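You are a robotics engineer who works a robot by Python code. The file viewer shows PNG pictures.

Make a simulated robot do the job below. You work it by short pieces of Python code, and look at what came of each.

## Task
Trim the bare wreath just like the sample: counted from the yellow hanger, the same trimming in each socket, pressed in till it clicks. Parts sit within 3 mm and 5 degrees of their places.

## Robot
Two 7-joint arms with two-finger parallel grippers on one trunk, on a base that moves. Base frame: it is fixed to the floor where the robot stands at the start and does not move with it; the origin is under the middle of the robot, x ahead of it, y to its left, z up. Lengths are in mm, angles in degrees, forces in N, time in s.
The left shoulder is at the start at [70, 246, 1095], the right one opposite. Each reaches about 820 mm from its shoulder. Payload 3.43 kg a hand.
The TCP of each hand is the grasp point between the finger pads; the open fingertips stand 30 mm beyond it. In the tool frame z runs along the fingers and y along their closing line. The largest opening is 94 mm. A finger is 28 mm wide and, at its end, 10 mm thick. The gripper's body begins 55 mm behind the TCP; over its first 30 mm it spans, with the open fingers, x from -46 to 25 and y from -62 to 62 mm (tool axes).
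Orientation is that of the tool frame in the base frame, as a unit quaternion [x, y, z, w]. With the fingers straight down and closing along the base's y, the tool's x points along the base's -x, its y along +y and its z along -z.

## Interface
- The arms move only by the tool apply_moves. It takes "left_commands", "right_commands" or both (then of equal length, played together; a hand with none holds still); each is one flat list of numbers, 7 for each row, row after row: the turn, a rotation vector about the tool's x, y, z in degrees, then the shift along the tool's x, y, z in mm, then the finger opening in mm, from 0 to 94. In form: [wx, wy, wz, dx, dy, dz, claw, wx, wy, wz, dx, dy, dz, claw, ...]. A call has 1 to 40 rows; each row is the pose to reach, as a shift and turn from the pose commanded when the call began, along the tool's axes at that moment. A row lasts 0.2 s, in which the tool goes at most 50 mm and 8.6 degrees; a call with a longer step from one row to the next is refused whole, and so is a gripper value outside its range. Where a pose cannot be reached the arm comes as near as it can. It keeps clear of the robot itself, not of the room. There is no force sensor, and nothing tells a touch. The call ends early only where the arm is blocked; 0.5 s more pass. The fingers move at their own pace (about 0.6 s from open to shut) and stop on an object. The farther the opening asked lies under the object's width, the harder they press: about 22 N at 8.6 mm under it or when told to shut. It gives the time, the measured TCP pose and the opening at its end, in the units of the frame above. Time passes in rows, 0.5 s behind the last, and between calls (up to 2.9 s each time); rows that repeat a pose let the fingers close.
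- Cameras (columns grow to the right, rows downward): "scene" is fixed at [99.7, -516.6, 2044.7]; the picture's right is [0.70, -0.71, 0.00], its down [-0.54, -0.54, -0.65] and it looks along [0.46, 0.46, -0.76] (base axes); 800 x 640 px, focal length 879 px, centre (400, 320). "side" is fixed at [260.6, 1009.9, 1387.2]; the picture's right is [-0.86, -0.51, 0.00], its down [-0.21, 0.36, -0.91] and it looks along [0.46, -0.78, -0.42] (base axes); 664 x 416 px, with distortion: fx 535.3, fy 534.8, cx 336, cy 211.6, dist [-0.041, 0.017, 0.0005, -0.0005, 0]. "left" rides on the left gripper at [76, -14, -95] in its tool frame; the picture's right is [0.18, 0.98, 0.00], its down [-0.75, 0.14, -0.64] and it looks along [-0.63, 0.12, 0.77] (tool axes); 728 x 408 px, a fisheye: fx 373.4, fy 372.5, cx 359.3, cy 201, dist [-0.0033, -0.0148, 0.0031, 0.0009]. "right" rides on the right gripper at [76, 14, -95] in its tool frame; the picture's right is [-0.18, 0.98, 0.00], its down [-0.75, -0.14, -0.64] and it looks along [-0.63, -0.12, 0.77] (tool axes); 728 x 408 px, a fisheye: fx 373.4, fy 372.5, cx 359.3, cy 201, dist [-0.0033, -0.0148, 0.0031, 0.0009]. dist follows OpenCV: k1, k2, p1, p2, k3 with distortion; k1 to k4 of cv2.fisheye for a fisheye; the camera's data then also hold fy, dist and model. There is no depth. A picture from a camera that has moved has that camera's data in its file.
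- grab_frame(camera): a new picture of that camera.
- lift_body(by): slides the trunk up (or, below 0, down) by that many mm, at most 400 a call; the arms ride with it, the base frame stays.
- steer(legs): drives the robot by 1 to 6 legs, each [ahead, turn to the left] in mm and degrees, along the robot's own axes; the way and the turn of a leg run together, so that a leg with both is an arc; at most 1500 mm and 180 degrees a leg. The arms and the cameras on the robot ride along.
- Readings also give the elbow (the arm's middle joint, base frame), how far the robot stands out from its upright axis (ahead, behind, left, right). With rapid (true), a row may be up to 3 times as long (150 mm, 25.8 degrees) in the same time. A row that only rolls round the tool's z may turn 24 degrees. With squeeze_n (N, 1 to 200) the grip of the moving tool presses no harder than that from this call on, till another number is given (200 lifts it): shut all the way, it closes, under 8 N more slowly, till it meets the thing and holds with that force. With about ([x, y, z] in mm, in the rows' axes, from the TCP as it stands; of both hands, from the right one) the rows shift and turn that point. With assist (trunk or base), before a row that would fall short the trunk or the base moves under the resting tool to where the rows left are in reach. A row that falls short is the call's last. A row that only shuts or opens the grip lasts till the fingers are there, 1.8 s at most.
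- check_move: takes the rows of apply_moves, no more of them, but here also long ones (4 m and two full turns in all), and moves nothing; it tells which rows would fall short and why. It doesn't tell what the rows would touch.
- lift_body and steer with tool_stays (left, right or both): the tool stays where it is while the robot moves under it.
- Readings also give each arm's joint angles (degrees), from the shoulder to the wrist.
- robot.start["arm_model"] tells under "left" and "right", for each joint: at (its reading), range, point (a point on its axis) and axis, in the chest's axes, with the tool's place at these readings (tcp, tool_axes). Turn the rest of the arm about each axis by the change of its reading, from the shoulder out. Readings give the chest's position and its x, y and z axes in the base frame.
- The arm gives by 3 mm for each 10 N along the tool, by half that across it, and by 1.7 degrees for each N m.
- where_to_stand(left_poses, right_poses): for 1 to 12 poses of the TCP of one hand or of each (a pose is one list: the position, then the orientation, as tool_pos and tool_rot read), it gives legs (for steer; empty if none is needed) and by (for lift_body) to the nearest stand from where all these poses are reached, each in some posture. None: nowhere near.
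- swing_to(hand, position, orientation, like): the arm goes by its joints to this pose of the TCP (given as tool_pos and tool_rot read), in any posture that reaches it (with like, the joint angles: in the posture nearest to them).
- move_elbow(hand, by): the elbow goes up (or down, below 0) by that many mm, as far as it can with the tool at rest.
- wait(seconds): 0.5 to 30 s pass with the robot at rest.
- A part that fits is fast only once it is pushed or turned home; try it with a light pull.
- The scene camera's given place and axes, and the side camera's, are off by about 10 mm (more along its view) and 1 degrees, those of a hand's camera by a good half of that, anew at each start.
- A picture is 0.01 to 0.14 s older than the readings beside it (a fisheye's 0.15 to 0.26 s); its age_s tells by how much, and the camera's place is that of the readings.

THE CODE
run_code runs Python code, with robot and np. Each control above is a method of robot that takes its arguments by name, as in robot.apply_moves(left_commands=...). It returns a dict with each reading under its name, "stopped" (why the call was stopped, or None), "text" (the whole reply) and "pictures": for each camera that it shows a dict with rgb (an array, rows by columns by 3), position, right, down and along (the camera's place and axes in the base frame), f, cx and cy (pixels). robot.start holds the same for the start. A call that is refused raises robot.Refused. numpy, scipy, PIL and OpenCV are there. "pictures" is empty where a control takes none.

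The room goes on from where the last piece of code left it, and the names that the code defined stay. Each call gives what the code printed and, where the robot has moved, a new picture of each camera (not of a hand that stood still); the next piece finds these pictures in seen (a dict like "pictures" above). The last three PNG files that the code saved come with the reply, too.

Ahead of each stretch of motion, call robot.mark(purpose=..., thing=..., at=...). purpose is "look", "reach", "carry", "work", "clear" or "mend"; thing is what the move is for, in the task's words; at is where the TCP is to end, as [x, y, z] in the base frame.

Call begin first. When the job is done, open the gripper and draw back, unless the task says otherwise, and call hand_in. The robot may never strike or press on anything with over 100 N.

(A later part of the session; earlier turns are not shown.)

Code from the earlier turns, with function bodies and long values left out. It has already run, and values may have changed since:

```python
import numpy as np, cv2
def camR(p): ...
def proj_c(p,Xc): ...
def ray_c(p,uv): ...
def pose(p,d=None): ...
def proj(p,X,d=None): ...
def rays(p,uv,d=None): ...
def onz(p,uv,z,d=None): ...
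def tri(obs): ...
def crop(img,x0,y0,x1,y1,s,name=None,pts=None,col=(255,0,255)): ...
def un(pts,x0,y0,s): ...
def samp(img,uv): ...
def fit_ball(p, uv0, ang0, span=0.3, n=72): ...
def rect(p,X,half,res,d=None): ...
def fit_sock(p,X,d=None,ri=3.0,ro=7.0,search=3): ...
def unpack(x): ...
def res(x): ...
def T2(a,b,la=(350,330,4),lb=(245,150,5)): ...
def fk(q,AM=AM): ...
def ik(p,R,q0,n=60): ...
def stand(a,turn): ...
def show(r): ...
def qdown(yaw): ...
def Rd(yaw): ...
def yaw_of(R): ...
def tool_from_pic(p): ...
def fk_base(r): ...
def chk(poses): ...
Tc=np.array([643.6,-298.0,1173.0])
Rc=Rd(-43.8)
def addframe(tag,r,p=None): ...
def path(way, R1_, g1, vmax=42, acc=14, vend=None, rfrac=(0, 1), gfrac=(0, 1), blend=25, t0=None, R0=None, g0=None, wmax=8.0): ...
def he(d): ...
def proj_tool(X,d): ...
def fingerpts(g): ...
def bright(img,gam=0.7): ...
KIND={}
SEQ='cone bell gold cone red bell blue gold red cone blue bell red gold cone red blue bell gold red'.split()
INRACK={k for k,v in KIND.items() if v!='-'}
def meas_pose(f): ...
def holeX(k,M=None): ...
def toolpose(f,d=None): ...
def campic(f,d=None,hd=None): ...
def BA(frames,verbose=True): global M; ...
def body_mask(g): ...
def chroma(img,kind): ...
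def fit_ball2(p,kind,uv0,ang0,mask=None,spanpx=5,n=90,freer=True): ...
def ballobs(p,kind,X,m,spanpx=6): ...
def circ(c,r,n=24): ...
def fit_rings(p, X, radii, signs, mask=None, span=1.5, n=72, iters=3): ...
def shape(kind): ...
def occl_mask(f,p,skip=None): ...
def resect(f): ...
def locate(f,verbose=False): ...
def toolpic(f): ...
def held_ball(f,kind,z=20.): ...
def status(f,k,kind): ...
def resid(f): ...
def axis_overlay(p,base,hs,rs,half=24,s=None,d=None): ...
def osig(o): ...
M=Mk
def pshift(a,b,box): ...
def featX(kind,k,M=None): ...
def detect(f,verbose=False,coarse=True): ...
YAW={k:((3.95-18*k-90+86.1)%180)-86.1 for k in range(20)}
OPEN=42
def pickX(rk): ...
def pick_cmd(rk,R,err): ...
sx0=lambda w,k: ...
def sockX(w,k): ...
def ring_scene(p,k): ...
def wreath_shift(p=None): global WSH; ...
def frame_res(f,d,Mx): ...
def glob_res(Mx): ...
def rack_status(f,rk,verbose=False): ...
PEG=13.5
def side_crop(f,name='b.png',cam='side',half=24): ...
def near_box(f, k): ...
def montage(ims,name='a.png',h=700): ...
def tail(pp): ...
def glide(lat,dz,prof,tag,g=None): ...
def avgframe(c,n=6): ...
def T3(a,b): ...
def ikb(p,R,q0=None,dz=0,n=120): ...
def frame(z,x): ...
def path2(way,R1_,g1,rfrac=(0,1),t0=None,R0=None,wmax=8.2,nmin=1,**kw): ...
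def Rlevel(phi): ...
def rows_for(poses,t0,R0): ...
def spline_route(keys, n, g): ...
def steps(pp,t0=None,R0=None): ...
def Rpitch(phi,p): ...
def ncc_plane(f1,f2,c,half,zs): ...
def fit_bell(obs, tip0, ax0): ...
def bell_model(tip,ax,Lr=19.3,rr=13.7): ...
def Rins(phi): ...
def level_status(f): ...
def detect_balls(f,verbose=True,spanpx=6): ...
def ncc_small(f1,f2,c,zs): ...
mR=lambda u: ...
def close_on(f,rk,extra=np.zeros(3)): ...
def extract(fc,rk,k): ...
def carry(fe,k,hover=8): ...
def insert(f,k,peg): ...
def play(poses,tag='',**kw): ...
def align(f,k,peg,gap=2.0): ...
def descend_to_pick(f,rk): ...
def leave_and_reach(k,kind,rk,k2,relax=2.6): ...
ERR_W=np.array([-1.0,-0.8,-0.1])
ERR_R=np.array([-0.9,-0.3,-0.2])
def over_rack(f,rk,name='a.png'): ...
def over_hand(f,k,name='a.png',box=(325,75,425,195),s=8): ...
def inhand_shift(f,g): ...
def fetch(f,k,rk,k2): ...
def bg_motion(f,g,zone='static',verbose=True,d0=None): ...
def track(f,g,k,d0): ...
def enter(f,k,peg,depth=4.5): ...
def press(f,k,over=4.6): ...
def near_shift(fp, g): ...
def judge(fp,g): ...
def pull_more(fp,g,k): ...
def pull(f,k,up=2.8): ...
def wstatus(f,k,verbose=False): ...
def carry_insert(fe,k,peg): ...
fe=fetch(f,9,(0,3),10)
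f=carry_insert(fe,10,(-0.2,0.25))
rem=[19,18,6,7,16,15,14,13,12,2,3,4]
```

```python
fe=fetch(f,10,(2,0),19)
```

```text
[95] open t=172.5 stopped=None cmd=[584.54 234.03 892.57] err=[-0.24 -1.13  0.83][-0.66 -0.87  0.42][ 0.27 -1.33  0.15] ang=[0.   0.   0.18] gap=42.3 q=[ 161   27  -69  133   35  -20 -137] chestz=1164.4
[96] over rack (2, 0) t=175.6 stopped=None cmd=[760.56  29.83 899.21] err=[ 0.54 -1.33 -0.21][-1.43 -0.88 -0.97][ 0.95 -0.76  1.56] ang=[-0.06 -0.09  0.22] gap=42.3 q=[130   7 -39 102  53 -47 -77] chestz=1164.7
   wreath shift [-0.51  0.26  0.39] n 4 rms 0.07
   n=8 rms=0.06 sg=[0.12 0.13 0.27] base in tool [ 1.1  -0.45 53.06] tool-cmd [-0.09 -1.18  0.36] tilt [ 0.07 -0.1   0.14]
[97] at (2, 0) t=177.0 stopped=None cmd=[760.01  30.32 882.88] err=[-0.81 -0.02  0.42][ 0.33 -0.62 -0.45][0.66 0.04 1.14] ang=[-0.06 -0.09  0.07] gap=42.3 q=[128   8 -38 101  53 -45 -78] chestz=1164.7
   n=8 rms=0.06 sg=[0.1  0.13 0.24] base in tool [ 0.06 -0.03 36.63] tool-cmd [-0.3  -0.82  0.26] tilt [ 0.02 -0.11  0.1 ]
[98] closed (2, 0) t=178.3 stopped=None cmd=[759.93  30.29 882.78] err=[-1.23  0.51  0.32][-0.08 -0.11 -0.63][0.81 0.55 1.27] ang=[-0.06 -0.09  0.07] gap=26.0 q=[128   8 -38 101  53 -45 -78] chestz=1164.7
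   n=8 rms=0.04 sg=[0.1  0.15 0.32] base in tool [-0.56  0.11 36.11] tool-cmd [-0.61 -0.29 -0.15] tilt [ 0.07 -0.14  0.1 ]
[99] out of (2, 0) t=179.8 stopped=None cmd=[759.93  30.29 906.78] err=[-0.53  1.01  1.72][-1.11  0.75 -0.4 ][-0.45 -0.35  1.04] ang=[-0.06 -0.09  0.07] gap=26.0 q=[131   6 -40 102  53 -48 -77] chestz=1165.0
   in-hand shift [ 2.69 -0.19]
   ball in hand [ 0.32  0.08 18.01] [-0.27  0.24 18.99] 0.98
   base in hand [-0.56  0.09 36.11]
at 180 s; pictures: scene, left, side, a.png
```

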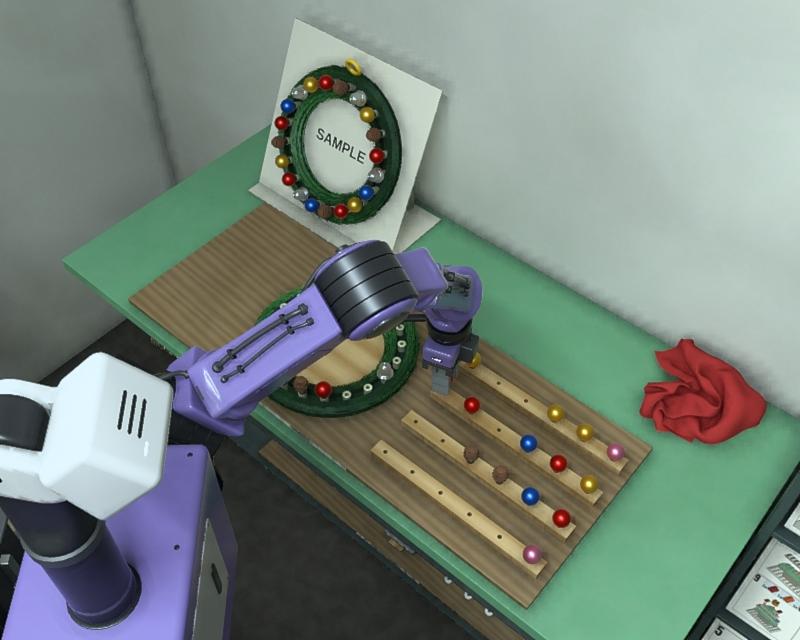

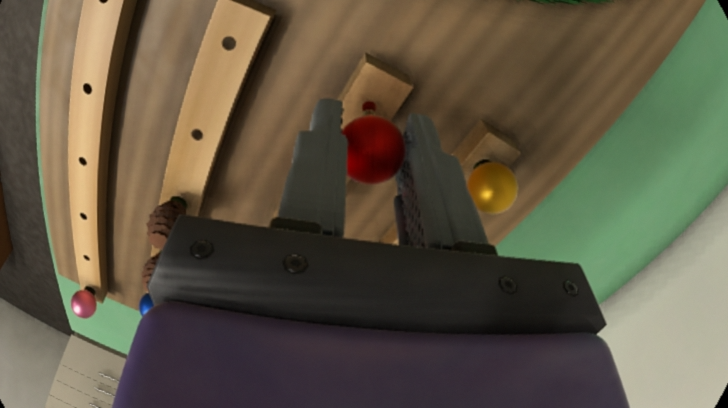

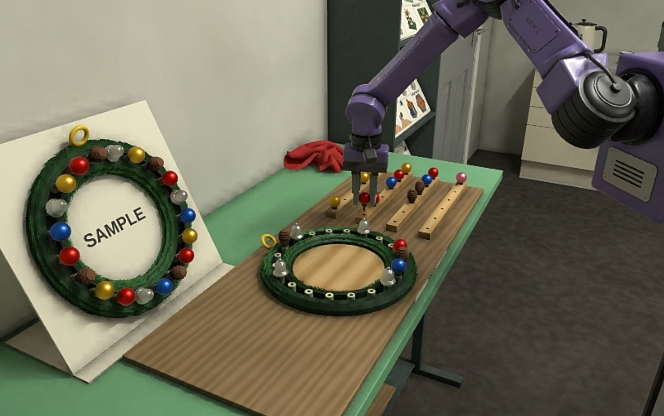

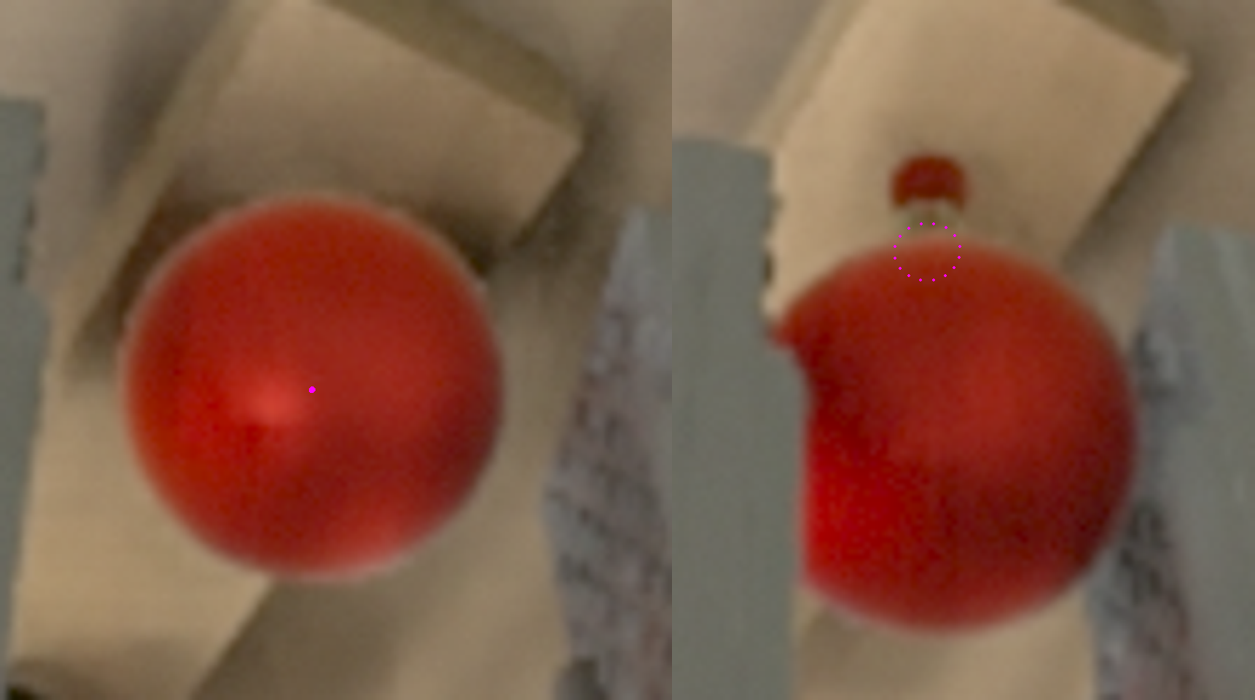

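```python
f=carry_insert(fe,19,(0.2,0.15))
```

```text
[100] over 19 t=182.9 stopped=None cmd=[814.6  288.03 912.38] err=[0.6  0.37 1.52][-0.25  0.75  0.84][-0.2   0.46  1.25] ang=[-0.06 -0.09  0.07] gap=26.0 q=[133  40 -58  76  46 -60 -91] chestz=1163.9
   n=4 [('s', 6), ('s', 7), ('s', 18), ('s', 19)] rms=0.05 sg=[0.15 0.11 0.33] socket in tool [-0.9  -0.36 59.29] tool-cmd [-0.78 -0.42  1.58] ball [ 0.32  0.17 18.01]
   in-hand shift [ 5.84 -2.52] elbow [587.2, 123.4, 1290.6]
[101] aligned 19 t=184.0 stopped=None cmd=[814.67 287.04 905.52] err=[-1.77  0.26  0.08][-2.2   0.19 -1.05][-0.81 -0.25 -0.49] ang=[-0.06 -0.09  0.07] gap=26.0 q=[132  41 -56  76  45 -59 -91] chestz=1163.9
   n=3 [('s', 6), ('s', 7), ('s', 18)] rms=0.04 sg=[0.16 0.1  0.47] socket in tool [-0.3   0.11 50.63] tool-cmd [-1.07 -0.05 -0.22] ball [ 0.31  0.13 18.01]
   offset before entering [-0.5  -0.04]
[102] enter 19 t=185.2 stopped=None cmd=[814.8  286.63 899.93] err=[ 0.3  -1.03  0.47][-0.17  1.49 -0.43][-0.69 -0.4   0.35] ang=[0.06 0.09 0.07] gap=26.0 q=[130  41 -56  76  47 -59 -92] chestz=1165.2
   moved [ 0.65 -0.95 -5.5 ] (table z -5.77) socket in tool [ 0.77 -0.18 45.  ] tool-cmd [-0.55 -0.59 -0.27] ball [ 0.32  0.15 18.01]
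   lag -0.12 in-hand shift [-0.18  0.4 ]
[103] press 19 t=186.5 stopped=None cmd=[814.35 287.31 886.28] err=[-0.15  0.59  5.02][-0.97  1.29  3.78][ 0.38 -0.01  5.17] ang=[ 0.09 -0.06  0.07] gap=26.0 q=[129  42 -55  75  46 -58 -92] chestz=1165.3
   moved [-0.25  0.41 -8.98] (table z -9.00) socket in tool [ 0.28 -0.16 36.  ] tool-cmd [-0.35 -0.86  4.39] ball [ 0.33  0.09 18.01]
   collar gap -0.11 give 4.49 in-hand shift [-0.19  0.43]
[104] pull 19 t=187.6 stopped=None cmd=[814.35 287.31 893.57] err=[ 0.55  0.39 -0.57][-0.36 -1.01 -1.69][-0.13  0.    0.11] ang=[ 0.03 -0.16  0.07] gap=26.0 q=[130  42 -55  76  46 -58 -92] chestz=1165.4
   hand rose 0.91 against the table [0.53 0.17], 0.13 against the wreath (near patch [0.09 0.  ]); in-hand shift [0.21 0.05]; holds=True
at 188 s; pictures: scene, left, side, a.png
```

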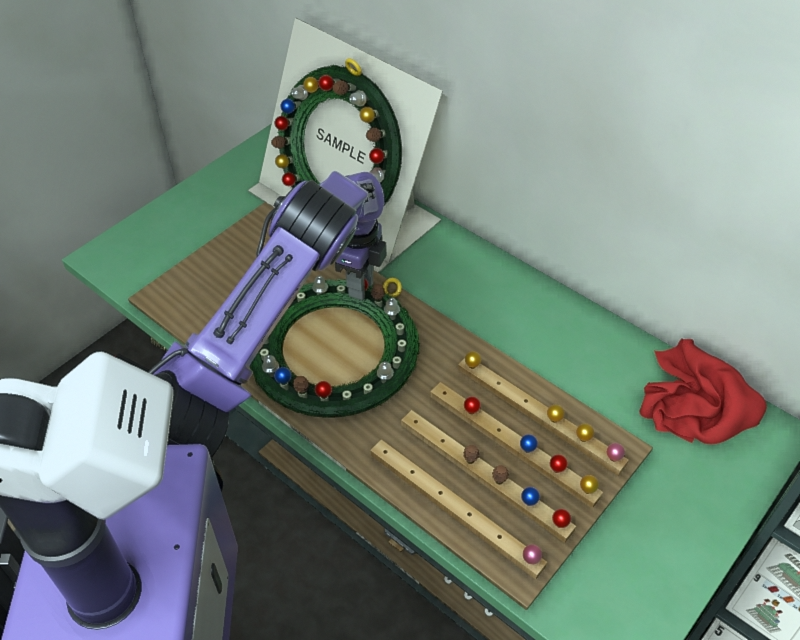

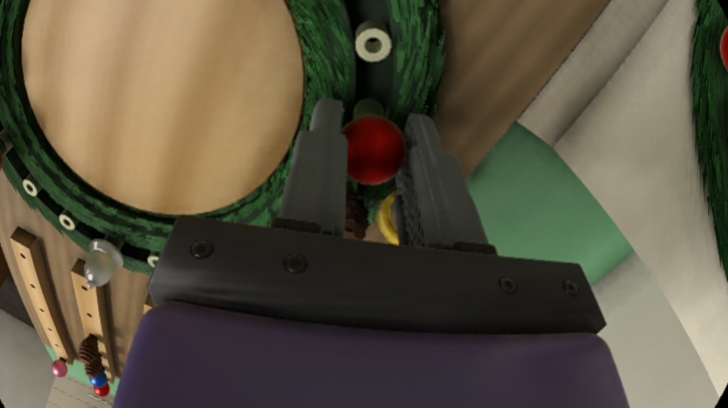

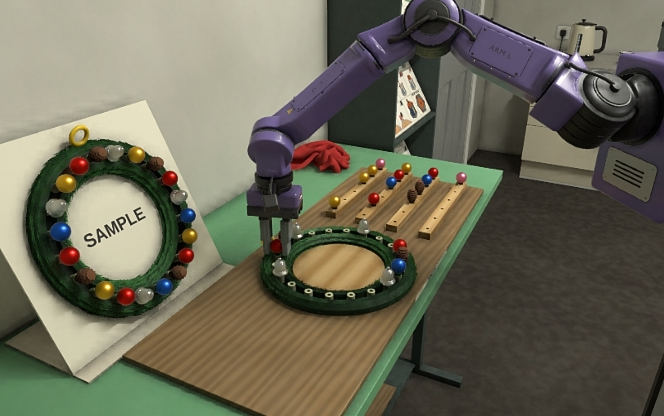

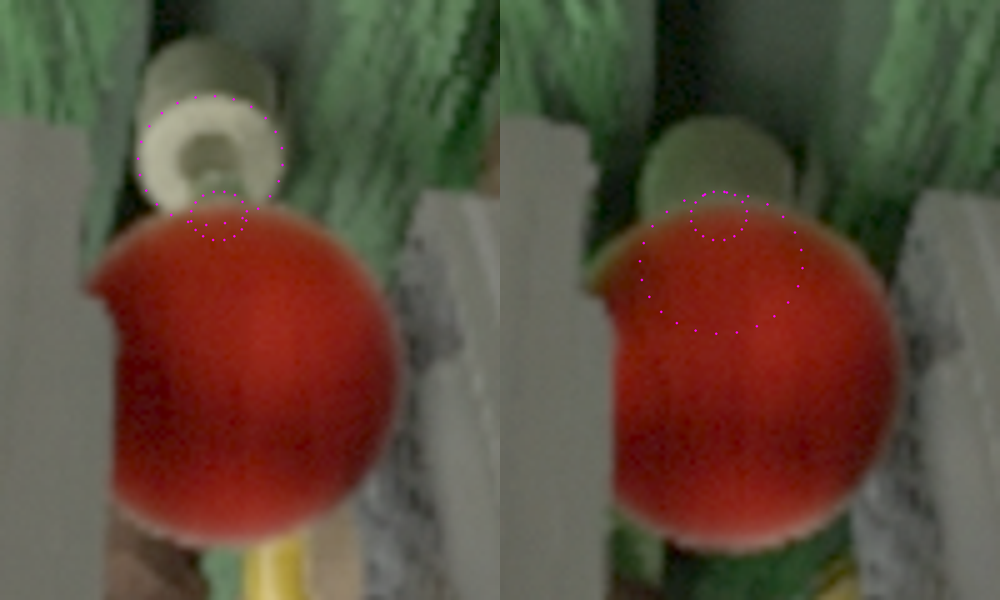

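```python
fe=fetch(f,19,(3,0),18)
```

```text
[105] open t=188.5 stopped=None cmd=[814.35 287.31 891.36] err=[-0.25  0.59  1.34][-0.44  1.18 -1.01][-0.62  0.35  0.15] ang=[0.   0.   0.07] gap=42.3 q=[129  42 -55  75  46 -58 -92] chestz=1165.4
[106] over rack (3, 0) t=191.8 stopped=None cmd=[835.28  34.86 899.21] err=[-0.28  0.64  0.49][-1.78  0.39 -0.76][-1.1   0.2   1.11] ang=[0.15 0.06 0.1 ] gap=42.3 q=[120  13 -42  81  56 -59 -52] chestz=1165.9
   wreath shift [0.17 0.61 0.47] n 5 rms 0.07
   n=7 rms=0.09 sg=[0.16 0.12 0.26] base in tool [-0.51 -0.17 52.23] tool-cmd [-1.01  0.08 -0.47] tilt [0.18 0.03 0.02]
[107] at (3, 0) t=193.0 stopped=None cmd=[835.36  34.52 883.37] err=[-0.46  1.18  2.03][-1.7   1.38 -0.09][-0.82  0.02  2.29] ang=[ 0.15  0.06 -0.11] gap=42.3 q=[118  13 -41  80  56 -58 -52] chestz=1165.9
   n=6 rms=0.09 sg=[0.14 0.13 0.25] base in tool [ 0.79  0.03 38.03] tool-cmd [-0.41 -0.65  1.17] tilt [ 0.18  0.05 -0.03]
[108] closed (3, 0) t=194.1 stopped=None cmd=[835.33  34.5  882.41] err=[-0.43  1.3   2.89][-1.58  1.42  0.82][0.71 1.06 2.47] ang=[ 0.21 -0.1  -0.11] gap=26.6 q=[118  14 -41  80  56 -58 -52] chestz=1165.5
   n=6 rms=0.07 sg=[0.1  0.13 0.33] base in tool [-0.06 -0.13 37.59] tool-cmd [-0.84  0.11  1.69] tilt [ 0.2   0.01 -0.02]
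[109] out of (3, 0) t=195.6 stopped=None cmd=[835.33  34.5  906.41] err=[0.37 1.   1.29][-0.38  0.05 -1.8 ][ 0.98 -0.29 -0.11] ang=[ 0.15  0.06 -0.11] gap=26.6 q=[121  13 -42  81  55 -60 -51] chestz=1165.5
   in-hand shift [ 0.32 -0.57]
   ball in hand [ 0.11 -0.02 19.49] [-0.52  0.14 20.53] 0.85
   base in hand [-0.06 -0.01 37.59]
at 196 s; pictures: scene, left, side, a.png
```

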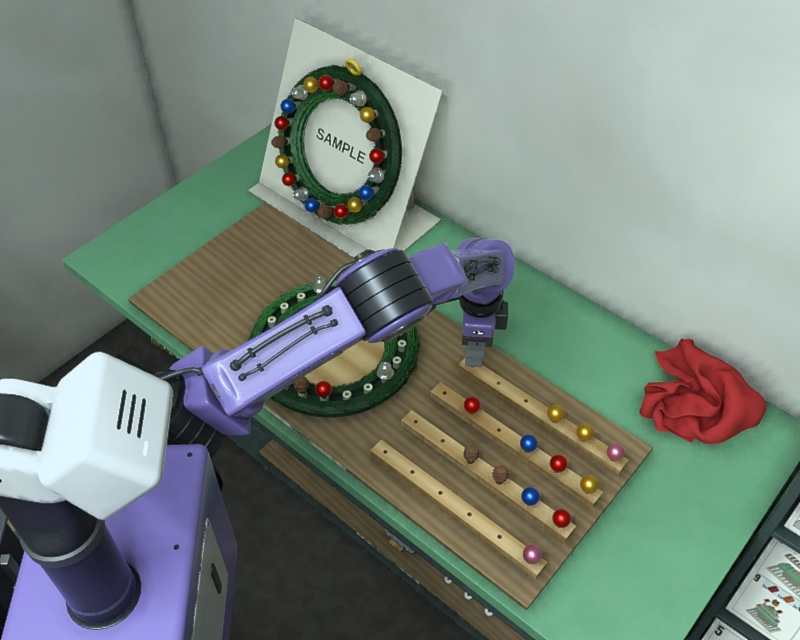

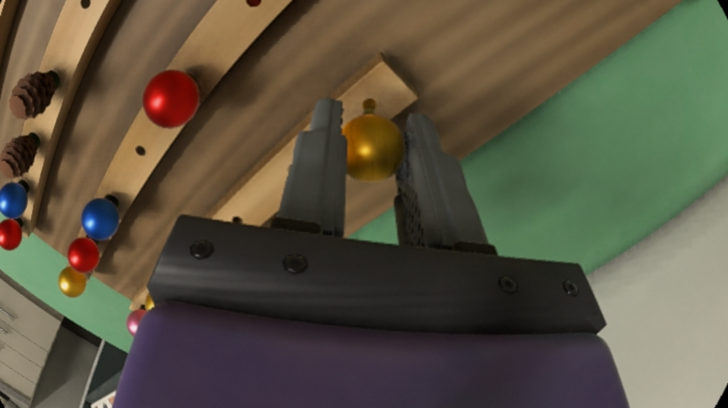

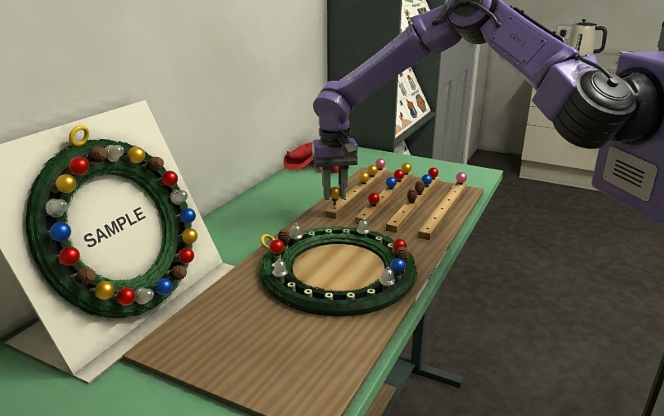

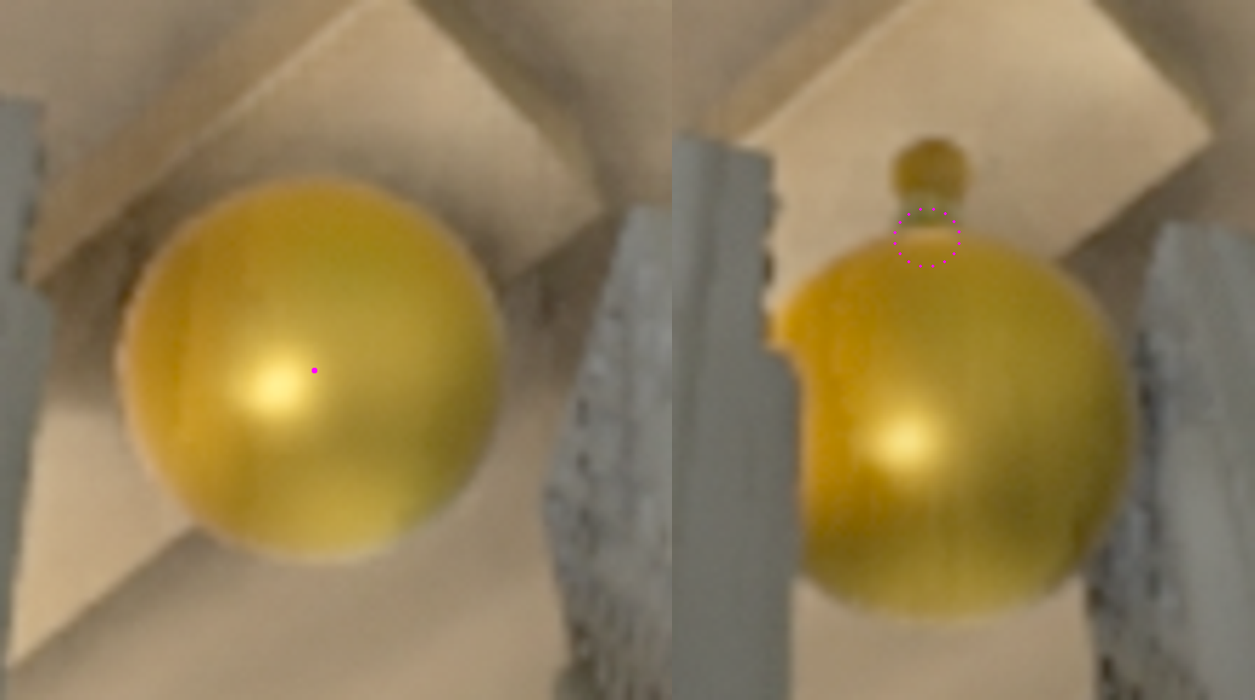

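```python
f=carry_insert(fe,18,(0.15,0.1))
```

```text
[110] over 18 t=198.8 stopped=None cmd=[795.98 320.14 913.85] err=[0.02 2.66 0.85][-0.68  1.3   0.17][-0.6   2.12  1.58] ang=[ 0.3   0.11 -0.11] gap=26.6 q=[133  42 -62  77  49 -61 -79] chestz=1165.1
   n=4 [('s', 4), ('s', 6), ('s', 7), ('s', 18)] rms=0.06 sg=[0.25 0.1  0.46] socket in tool [-2.01 -0.82 60.3 ] tool-cmd [-1.48  1.06  1.12] ball [ 0.06  0.18 19.49]
   in-hand shift [ 5.47 -4.88] elbow [589.1, 135.3, 1291.5]
[111] aligned 18 t=200.0 stopped=None cmd=[796.38 318.73 907.31] err=[-0.58 -0.23  1.49][-0.94  0.51  0.9 ][0.55 0.56 2.11] ang=[ 0.15  0.06 -0.11] gap=26.6 q=[133  42 -61  77  49 -60 -79] chestz=1165.1
   n=4 [('s', 4), ('s', 6), ('s', 7), ('s', 18)] rms=0.06 sg=[0.24 0.09 0.44] socket in tool [ 0.7   0.38 53.55] tool-cmd [-1.12 -0.37  0.91] ball [ 0.07  0.24 19.49]
   offset before entering [0.55 0.28]
[112] enter 18 t=201.3 stopped=None cmd=[796.25 319.26 900.95] err=[0.25 1.04 0.55][-2.72 -0.45 -0.68][-0.15  1.42  1.28] ang=[ 0.15  0.06 -0.11] gap=26.6 q=[132  43 -61  77  49 -59 -79] chestz=1165.1
   moved [ 0.06  1.36 -5.75] (table z -5.75) socket in tool [-0.25 -0.54 47.79] tool-cmd [-0.94  0.46  1.51] ball [ 0.15  0.12 19.49]
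   lag 1.2 in-hand shift [-0.15  0.1 ]
[113] press 18 t=202.6 stopped=None cmd=[796.08 318.97 887.76] err=[-0.68 -0.17  6.14][-2.37  1.    4.22][-0.52  0.92  4.25] ang=[ 0.21 -0.1  -0.11] gap=26.6 q=[130  44 -59  76  50 -59 -80] chestz=1163.7
   moved [-0.04 -0.57 -9.93] (table z -10.06) socket in tool [ 0.17 -0.24 37.79] tool-cmd [-0.81  0.19  4.71] ball [ 0.05  0.22 19.49]
   collar gap 0.21 give 4.81 in-hand shift [-0.85  1.04]
[114] pull 18 t=203.7 stopped=None cmd=[796.08 318.97 895.36] err=[ 1.12 -0.47 -1.26][-0.61 -0.15 -1.49][ 1.65 -0.5  -0.92] ang=[ 0.21 -0.1  -0.  ] gap=26.6 q=[131  43 -60  77  50 -58 -80] chestz=1164.1
   hand rose 1.37 against the table [ 1.1  -0.35], 0.15 against the wreath (near patch [ 0.21 -0.12]); in-hand shift [ 0.05 -0.23]; holds=True
at 204 s; pictures: scene, left, side, a.png
```

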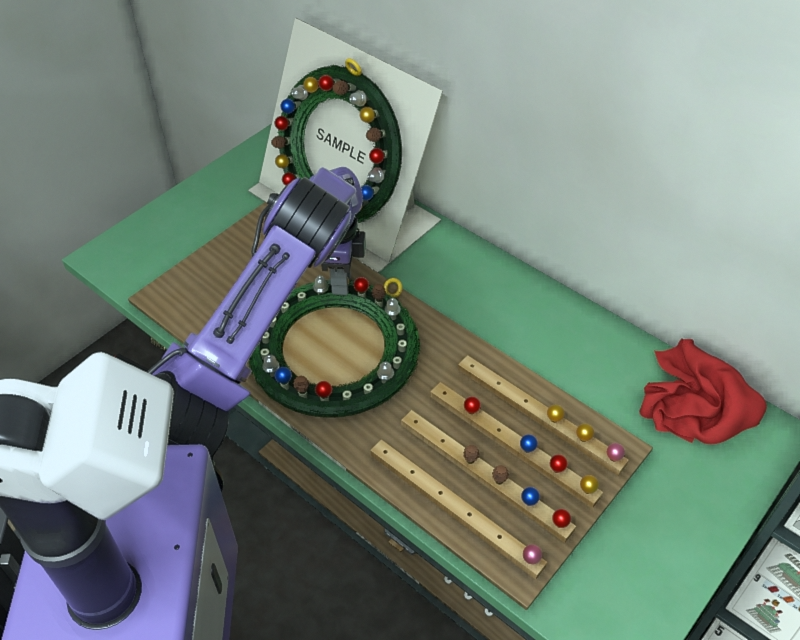

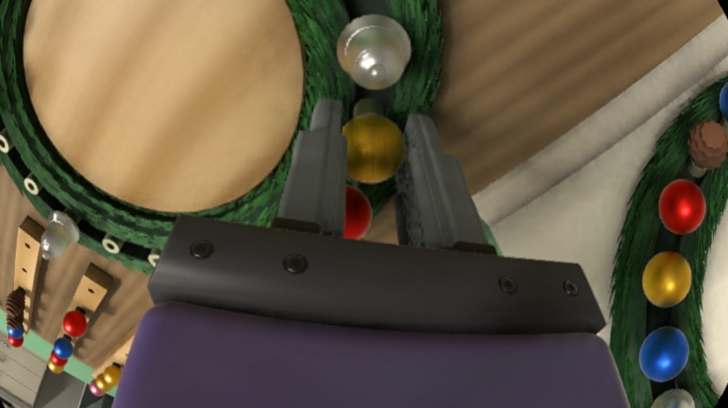

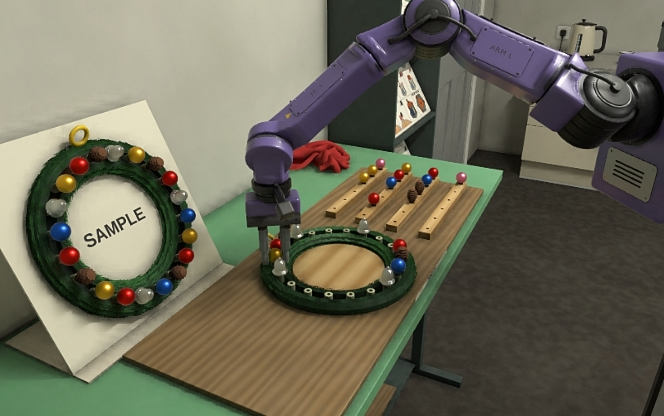

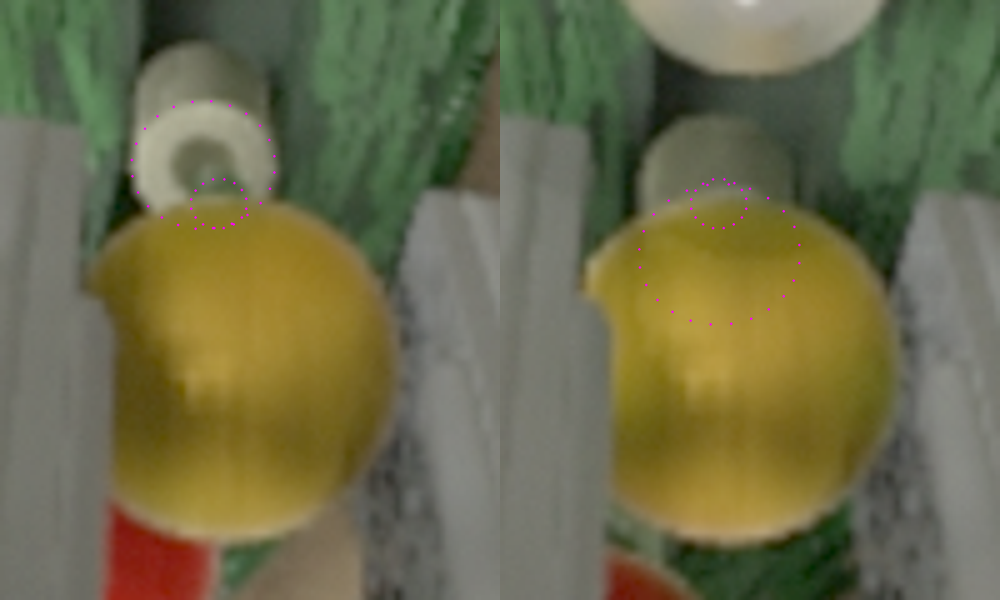

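```python
fe=fetch(f,18,(1,4),6)
```

```text
[115] open t=204.6 stopped=None cmd=[796.08 318.97 892.69] err=[-0.28  0.63  1.41][-2.69  1.47 -0.13][0.08 1.05 0.98] ang=[ 0.21 -0.1  -0.  ] gap=42.4 q=[131  43 -60  77  50 -58 -80] chestz=1164.2
[116] over rack (1, 4) t=209.0 stopped=None cmd=[ 700.97 -198.43  899.21] err=[-1.07 -0.17  0.99][-2.84 -0.09 -0.28][-0.47 -0.46  0.12] ang=[-0.1   0.13 -0.09] gap=42.4 q=[129 -10 -17  93  43 -49  16] chestz=1164.3
   wreath shift: too few sockets seen
   n=8 rms=0.05 sg=[0.2  0.11 0.32] base in tool [-0.37  1.22 54.06] tool-cmd [-1.47 -1.25  1.36] tilt [-0.07  0.07 -0.09]
[117] at (1, 4) t=210.3 stopped=None cmd=[ 701.35 -197.81  882.25] err=[0.25 0.41 1.85][-1.09  0.11  0.14][ 0.83 -0.11  0.06] ang=[-0.11  0.01 -0.09] gap=42.4 q=[126 -10 -17  92  42 -47  15] chestz=1164.3
   n=8 rms=0.06 sg=[0.2  0.09 0.29] base in tool [-0.11 -0.15 36.41] tool-cmd [-1.3  -0.6   0.67] tilt [-0.11  0.05 -0.05]
[118] closed (1, 4) t=211.6 stopped=None cmd=[ 701.31 -197.99  882.32] err=[0.39 0.39 1.48][-0.95  0.13 -0.24][ 0.58 -0.05 -0.37] ang=[-0.11  0.01 -0.09] gap=26.4 q=[126 -10 -17  92  42 -47  15] chestz=1164.3
   n=7 rms=0.05 sg=[0.15 0.15 0.2 ] base in tool [ 0.63 -0.67 35.22] tool-cmd [-0.4 -0.1 -0.6] tilt [-0.11  0.07 -0.08]
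[119] out of (1, 4) t=213.2 stopped=None cmd=[ 701.31 -197.99  906.32] err=[ 0.39 -0.41  0.28][-0.39 -0.84 -0.33][ 0.42 -1.19  0.39] ang=[-0.11  0.01  0.04] gap=26.4 q=[130 -10 -17  93  42 -49  17] chestz=1164.3
   in-hand shift [ 0.09 -0.26]
   ball in hand [ 0.2   0.19 17.12] [ 1.46 -0.14 15.07] 0.7
   base in hand [ 0.63 -0.22 35.22]
at 213 s; pictures: scene, left, side, a.png
```

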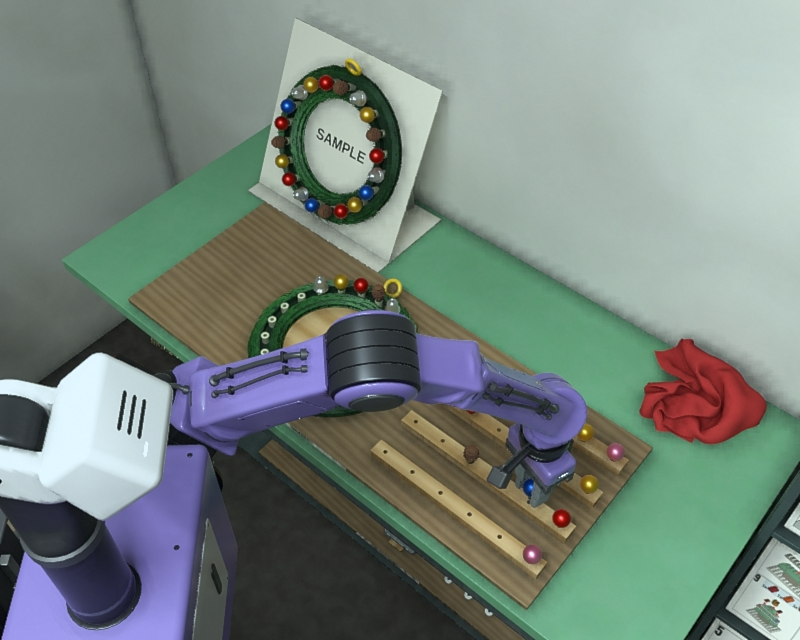

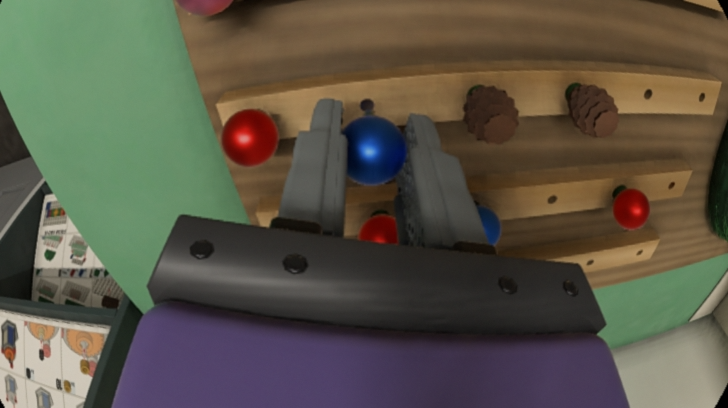

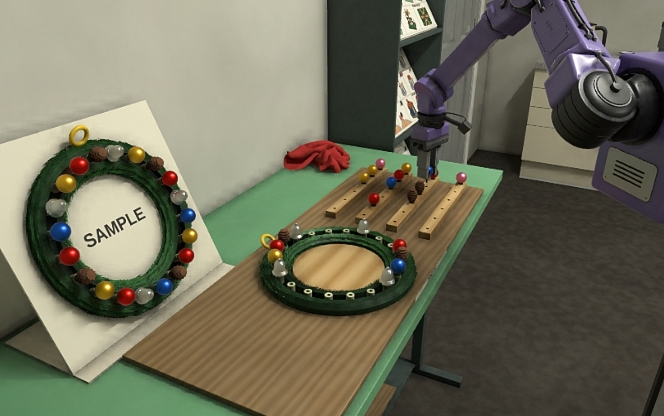

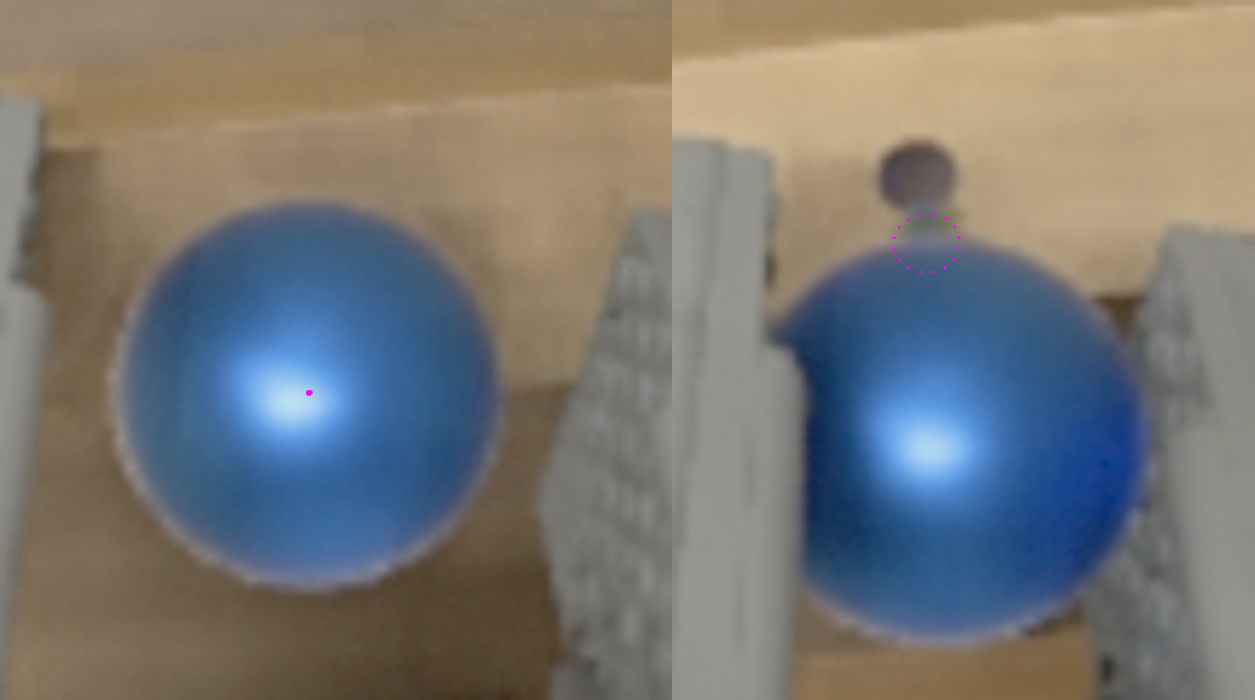

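```python
f=carry_insert(fe,6,(0.35,0.1))
```

```text
[120] over 6 t=216.8 stopped=None cmd=[676.89 126.1  911.48] err=[-0.59  0.2   1.42][ 0.83  0.53 -0.17][1.13 0.56 0.07] ang=[-0.11  0.01 -0.09] gap=26.4 q=[152  20 -46 122  25 -30 -27] chestz=1164.1
   n=8 [('s', 4), ('s', 6), ('s', 7), ('s', 13), ('s', 14), ('s', 15), ('s', 16), ('p', 18)] rms=0.09 sg=[0.1  0.06 0.2 ] socket in tool [ 1.1  -1.87 56.83] tool-cmd [-0.12  0.78  0.01] ball [ 0.43  0.21 17.12]
   in-hand shift [-0.33 -0.52] elbow [513.1, 74.9, 1391.3]
[121] aligned 6 t=218.0 stopped=None cmd=[676.17 125.19 905.43] err=[-0.37 -0.99 -0.03][-0.79 -0.91 -1.83][ 0.74 -0.61  0.15] ang=[-0.11  0.01 -0.09] gap=26.4 q=[152  20 -46 122  24 -29 -27] chestz=1164.1
   n=8 [('s', 4), ('s', 7), ('s', 12), ('s', 13), ('s', 14), ('s', 15), ('s', 16), ('p', 18)] rms=0.09 sg=[0.1  0.07 0.18] socket in tool [ 0.03  0.16 51.04] tool-cmd [-0.96 -0.02  0.28] ball [ 0.33  0.11 17.12]
   offset before entering [-0.32  0.06]
[122] enter 6 t=219.2 stopped=None cmd=[676.45 125.16 898.83] err=[-1.95  0.34  4.27][-2.44 -0.51  3.71][-1.23  0.32  3.83] ang=[-0.13 -0.1   0.04] gap=26.4 q=[152  21 -46 122  24 -28 -28] chestz=1163.7
   moved [-1.23  0.02 -2.3 ] (table z -2.40) socket in tool [-1.    0.41 48.7 ] tool-cmd [-2.47  0.02  4.53] ball [ 0.34  0.02 17.12]
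   lag 4.48 in-hand shift [0.02 0.17]
STOP: entry doubtful
at 219 s; pictures: scene, left, side, a.png
```

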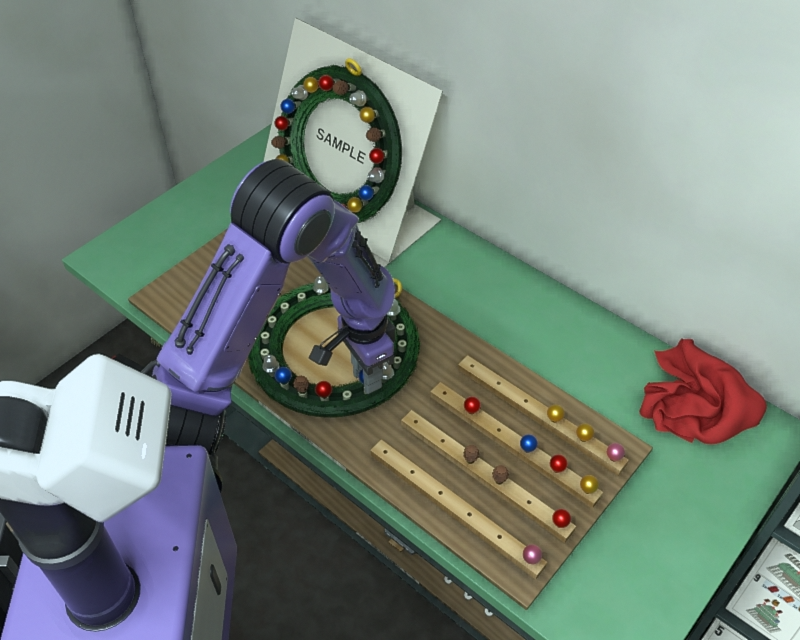

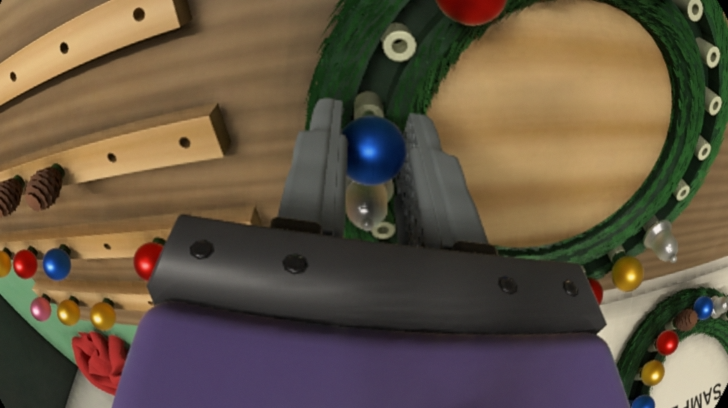

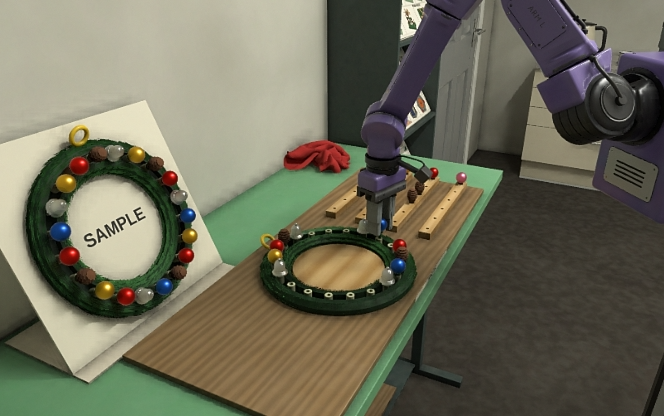

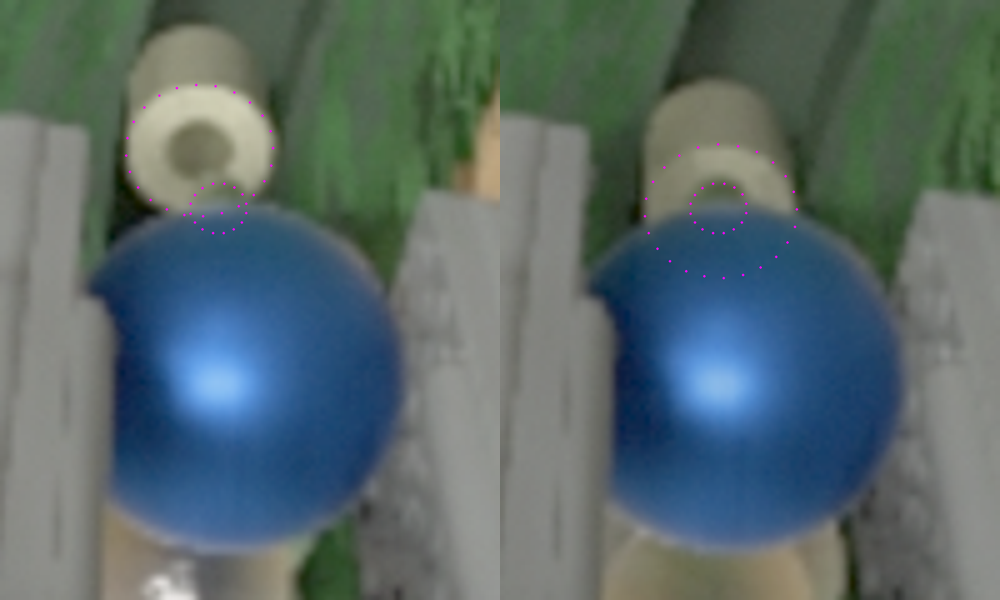

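```python
def relift(f,k,peg,gap=1.0):
    kind,b=f['held']; robot.mark(purpose='mend',thing=f'{kind} into socket {k}',at=list((sockX(M['w'],k)+[0,0,b[2]+PEG+gap]).round(1)))
    t,R=toolpose(f); d=R@(f['sock']-[peg[0],peg[1],b[2]+PEG+gap]); e=(t-Tc)-ERR_W
    d[:2]+=0.45*np.clip(e[:2],-1.5,1.5); dz=d[2]+e[2]
    g=glide(d,dz,((0,0.6),(0.5,0.95),(1,1),(1,1),(1,1)),f'eased {k}'); g['held']=f['held']; return wstatus(g,k)
print(ERR_W)
f=relift(f,6,(0.35,0.1)); montage([over_hand(f,6,None)],h=600)
```

```text
[-1.  -0.8 -0.1]
[123] eased 6 t=220.4 stopped=None cmd=[677.17 125.51 904.49] err=[-0.67  0.59 -0.29][-2.03 -1.77 -0.93][-2.74 -0.28  1.47] ang=[-0.11  0.01  0.04] gap=26.4 q=[152  21 -46 122  24 -29 -27] chestz=1165.4
   n=7 [('s', 4), ('s', 7), ('s', 13), ('s', 14), ('s', 15), ('s', 16), ('p', 18)] rms=0.07 sg=[0.1  0.07 0.19] socket in tool [ 0.22  0.18 49.25] tool-cmd [-1.73 -0.4  -0.56] ball [ 0.31 -0.03 17.12]
at 220 s; pictures: scene, side, a.png
```

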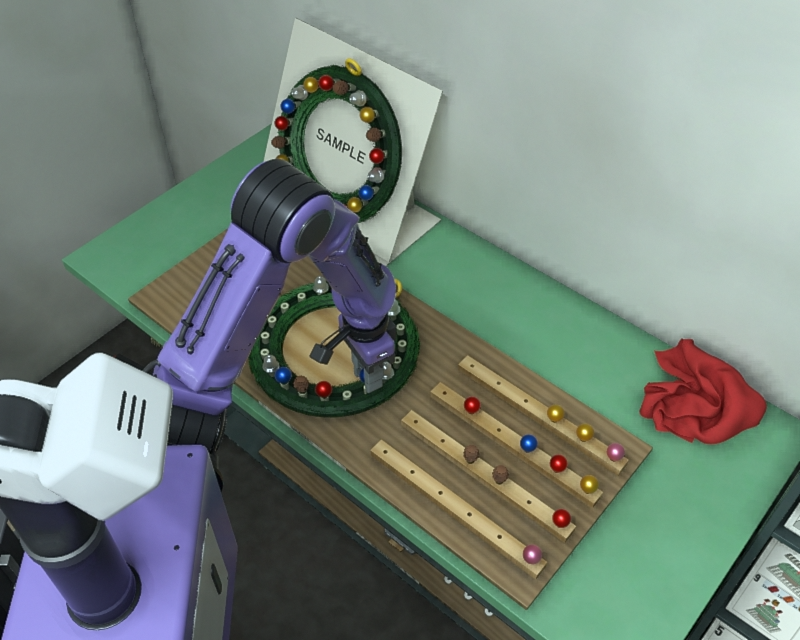

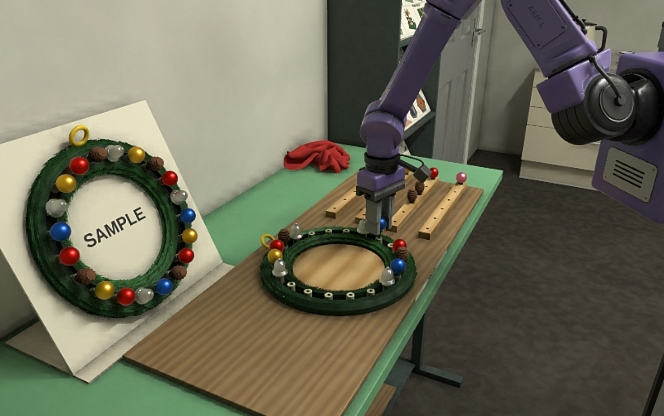

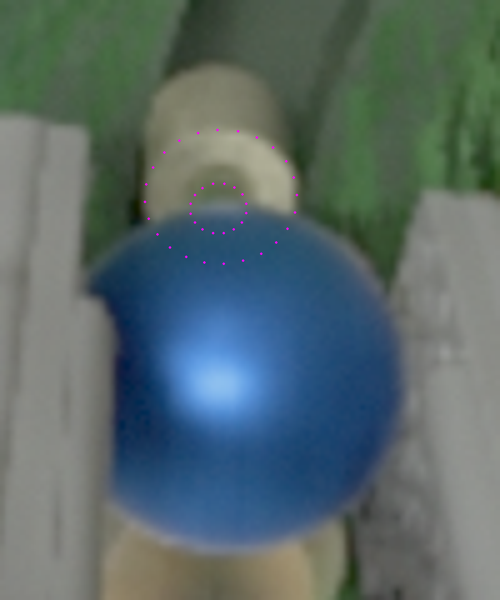

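```python
f=insert(f,6,np.array((0.35,0.1))); montage([over_hand(f,6,None)],h=600)
```

```text
offset before entering [-0.13  0.08]
[124] enter 6 t=221.6 stopped=None cmd=[677.29 125.54 899.17] err=[-1.09  0.56  0.13][-1.24 -0.24 -0.41][-1.9  -0.53  1.09] ang=[-0.11  0.01  0.04] gap=26.4 q=[151  22 -45 122  24 -28 -28] chestz=1165.4
   moved [ 0.48 -0.27 -4.77] (table z -4.82) socket in tool [ 0.76  0.38 44.46] tool-cmd [-1.38 -0.7  -0.04] ball [ 0.35 -0.07 17.12]
   lag 0.24 in-hand shift [0.04 0.07]
[125] press 6 t=222.9 stopped=None cmd=[677.3  125.91 885.39] err=[-1.6   0.19  5.81][-0.36 -0.8   5.  ][-2.   -1.03  5.14] ang=[-0.13 -0.1   0.04] gap=26.4 q=[150  23 -44 121  24 -26 -28] chestz=1165.0
   moved [ 0.08  0.26 -8.92] (table z -9.06) socket in tool [ 0.87  0.07 35.47] tool-cmd [-1.31 -0.81  4.76] ball [ 0.51 -0.03 17.12]
   collar gap 0.25 give 4.86 in-hand shift [0.16 0.22]
[126] pull 6 t=224.0 stopped=None cmd=[677.3  125.91 893.04] err=[ 0.9   0.69 -0.54][-1.38 -0.72 -0.45][-0.24  0.09  0.39] ang=[-0.33  0.16  0.16] gap=26.4 q=[150  23 -45 121  24 -27 -28] chestz=1164.9
   hand rose 2.47 against the table [1.02 0.59], 0.44 against the wreath (near patch [-0.19 -0.17]); in-hand shift [-0.11 -0.17]; holds=False
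at 224 s; pictures: scene, left, side, a.png
```

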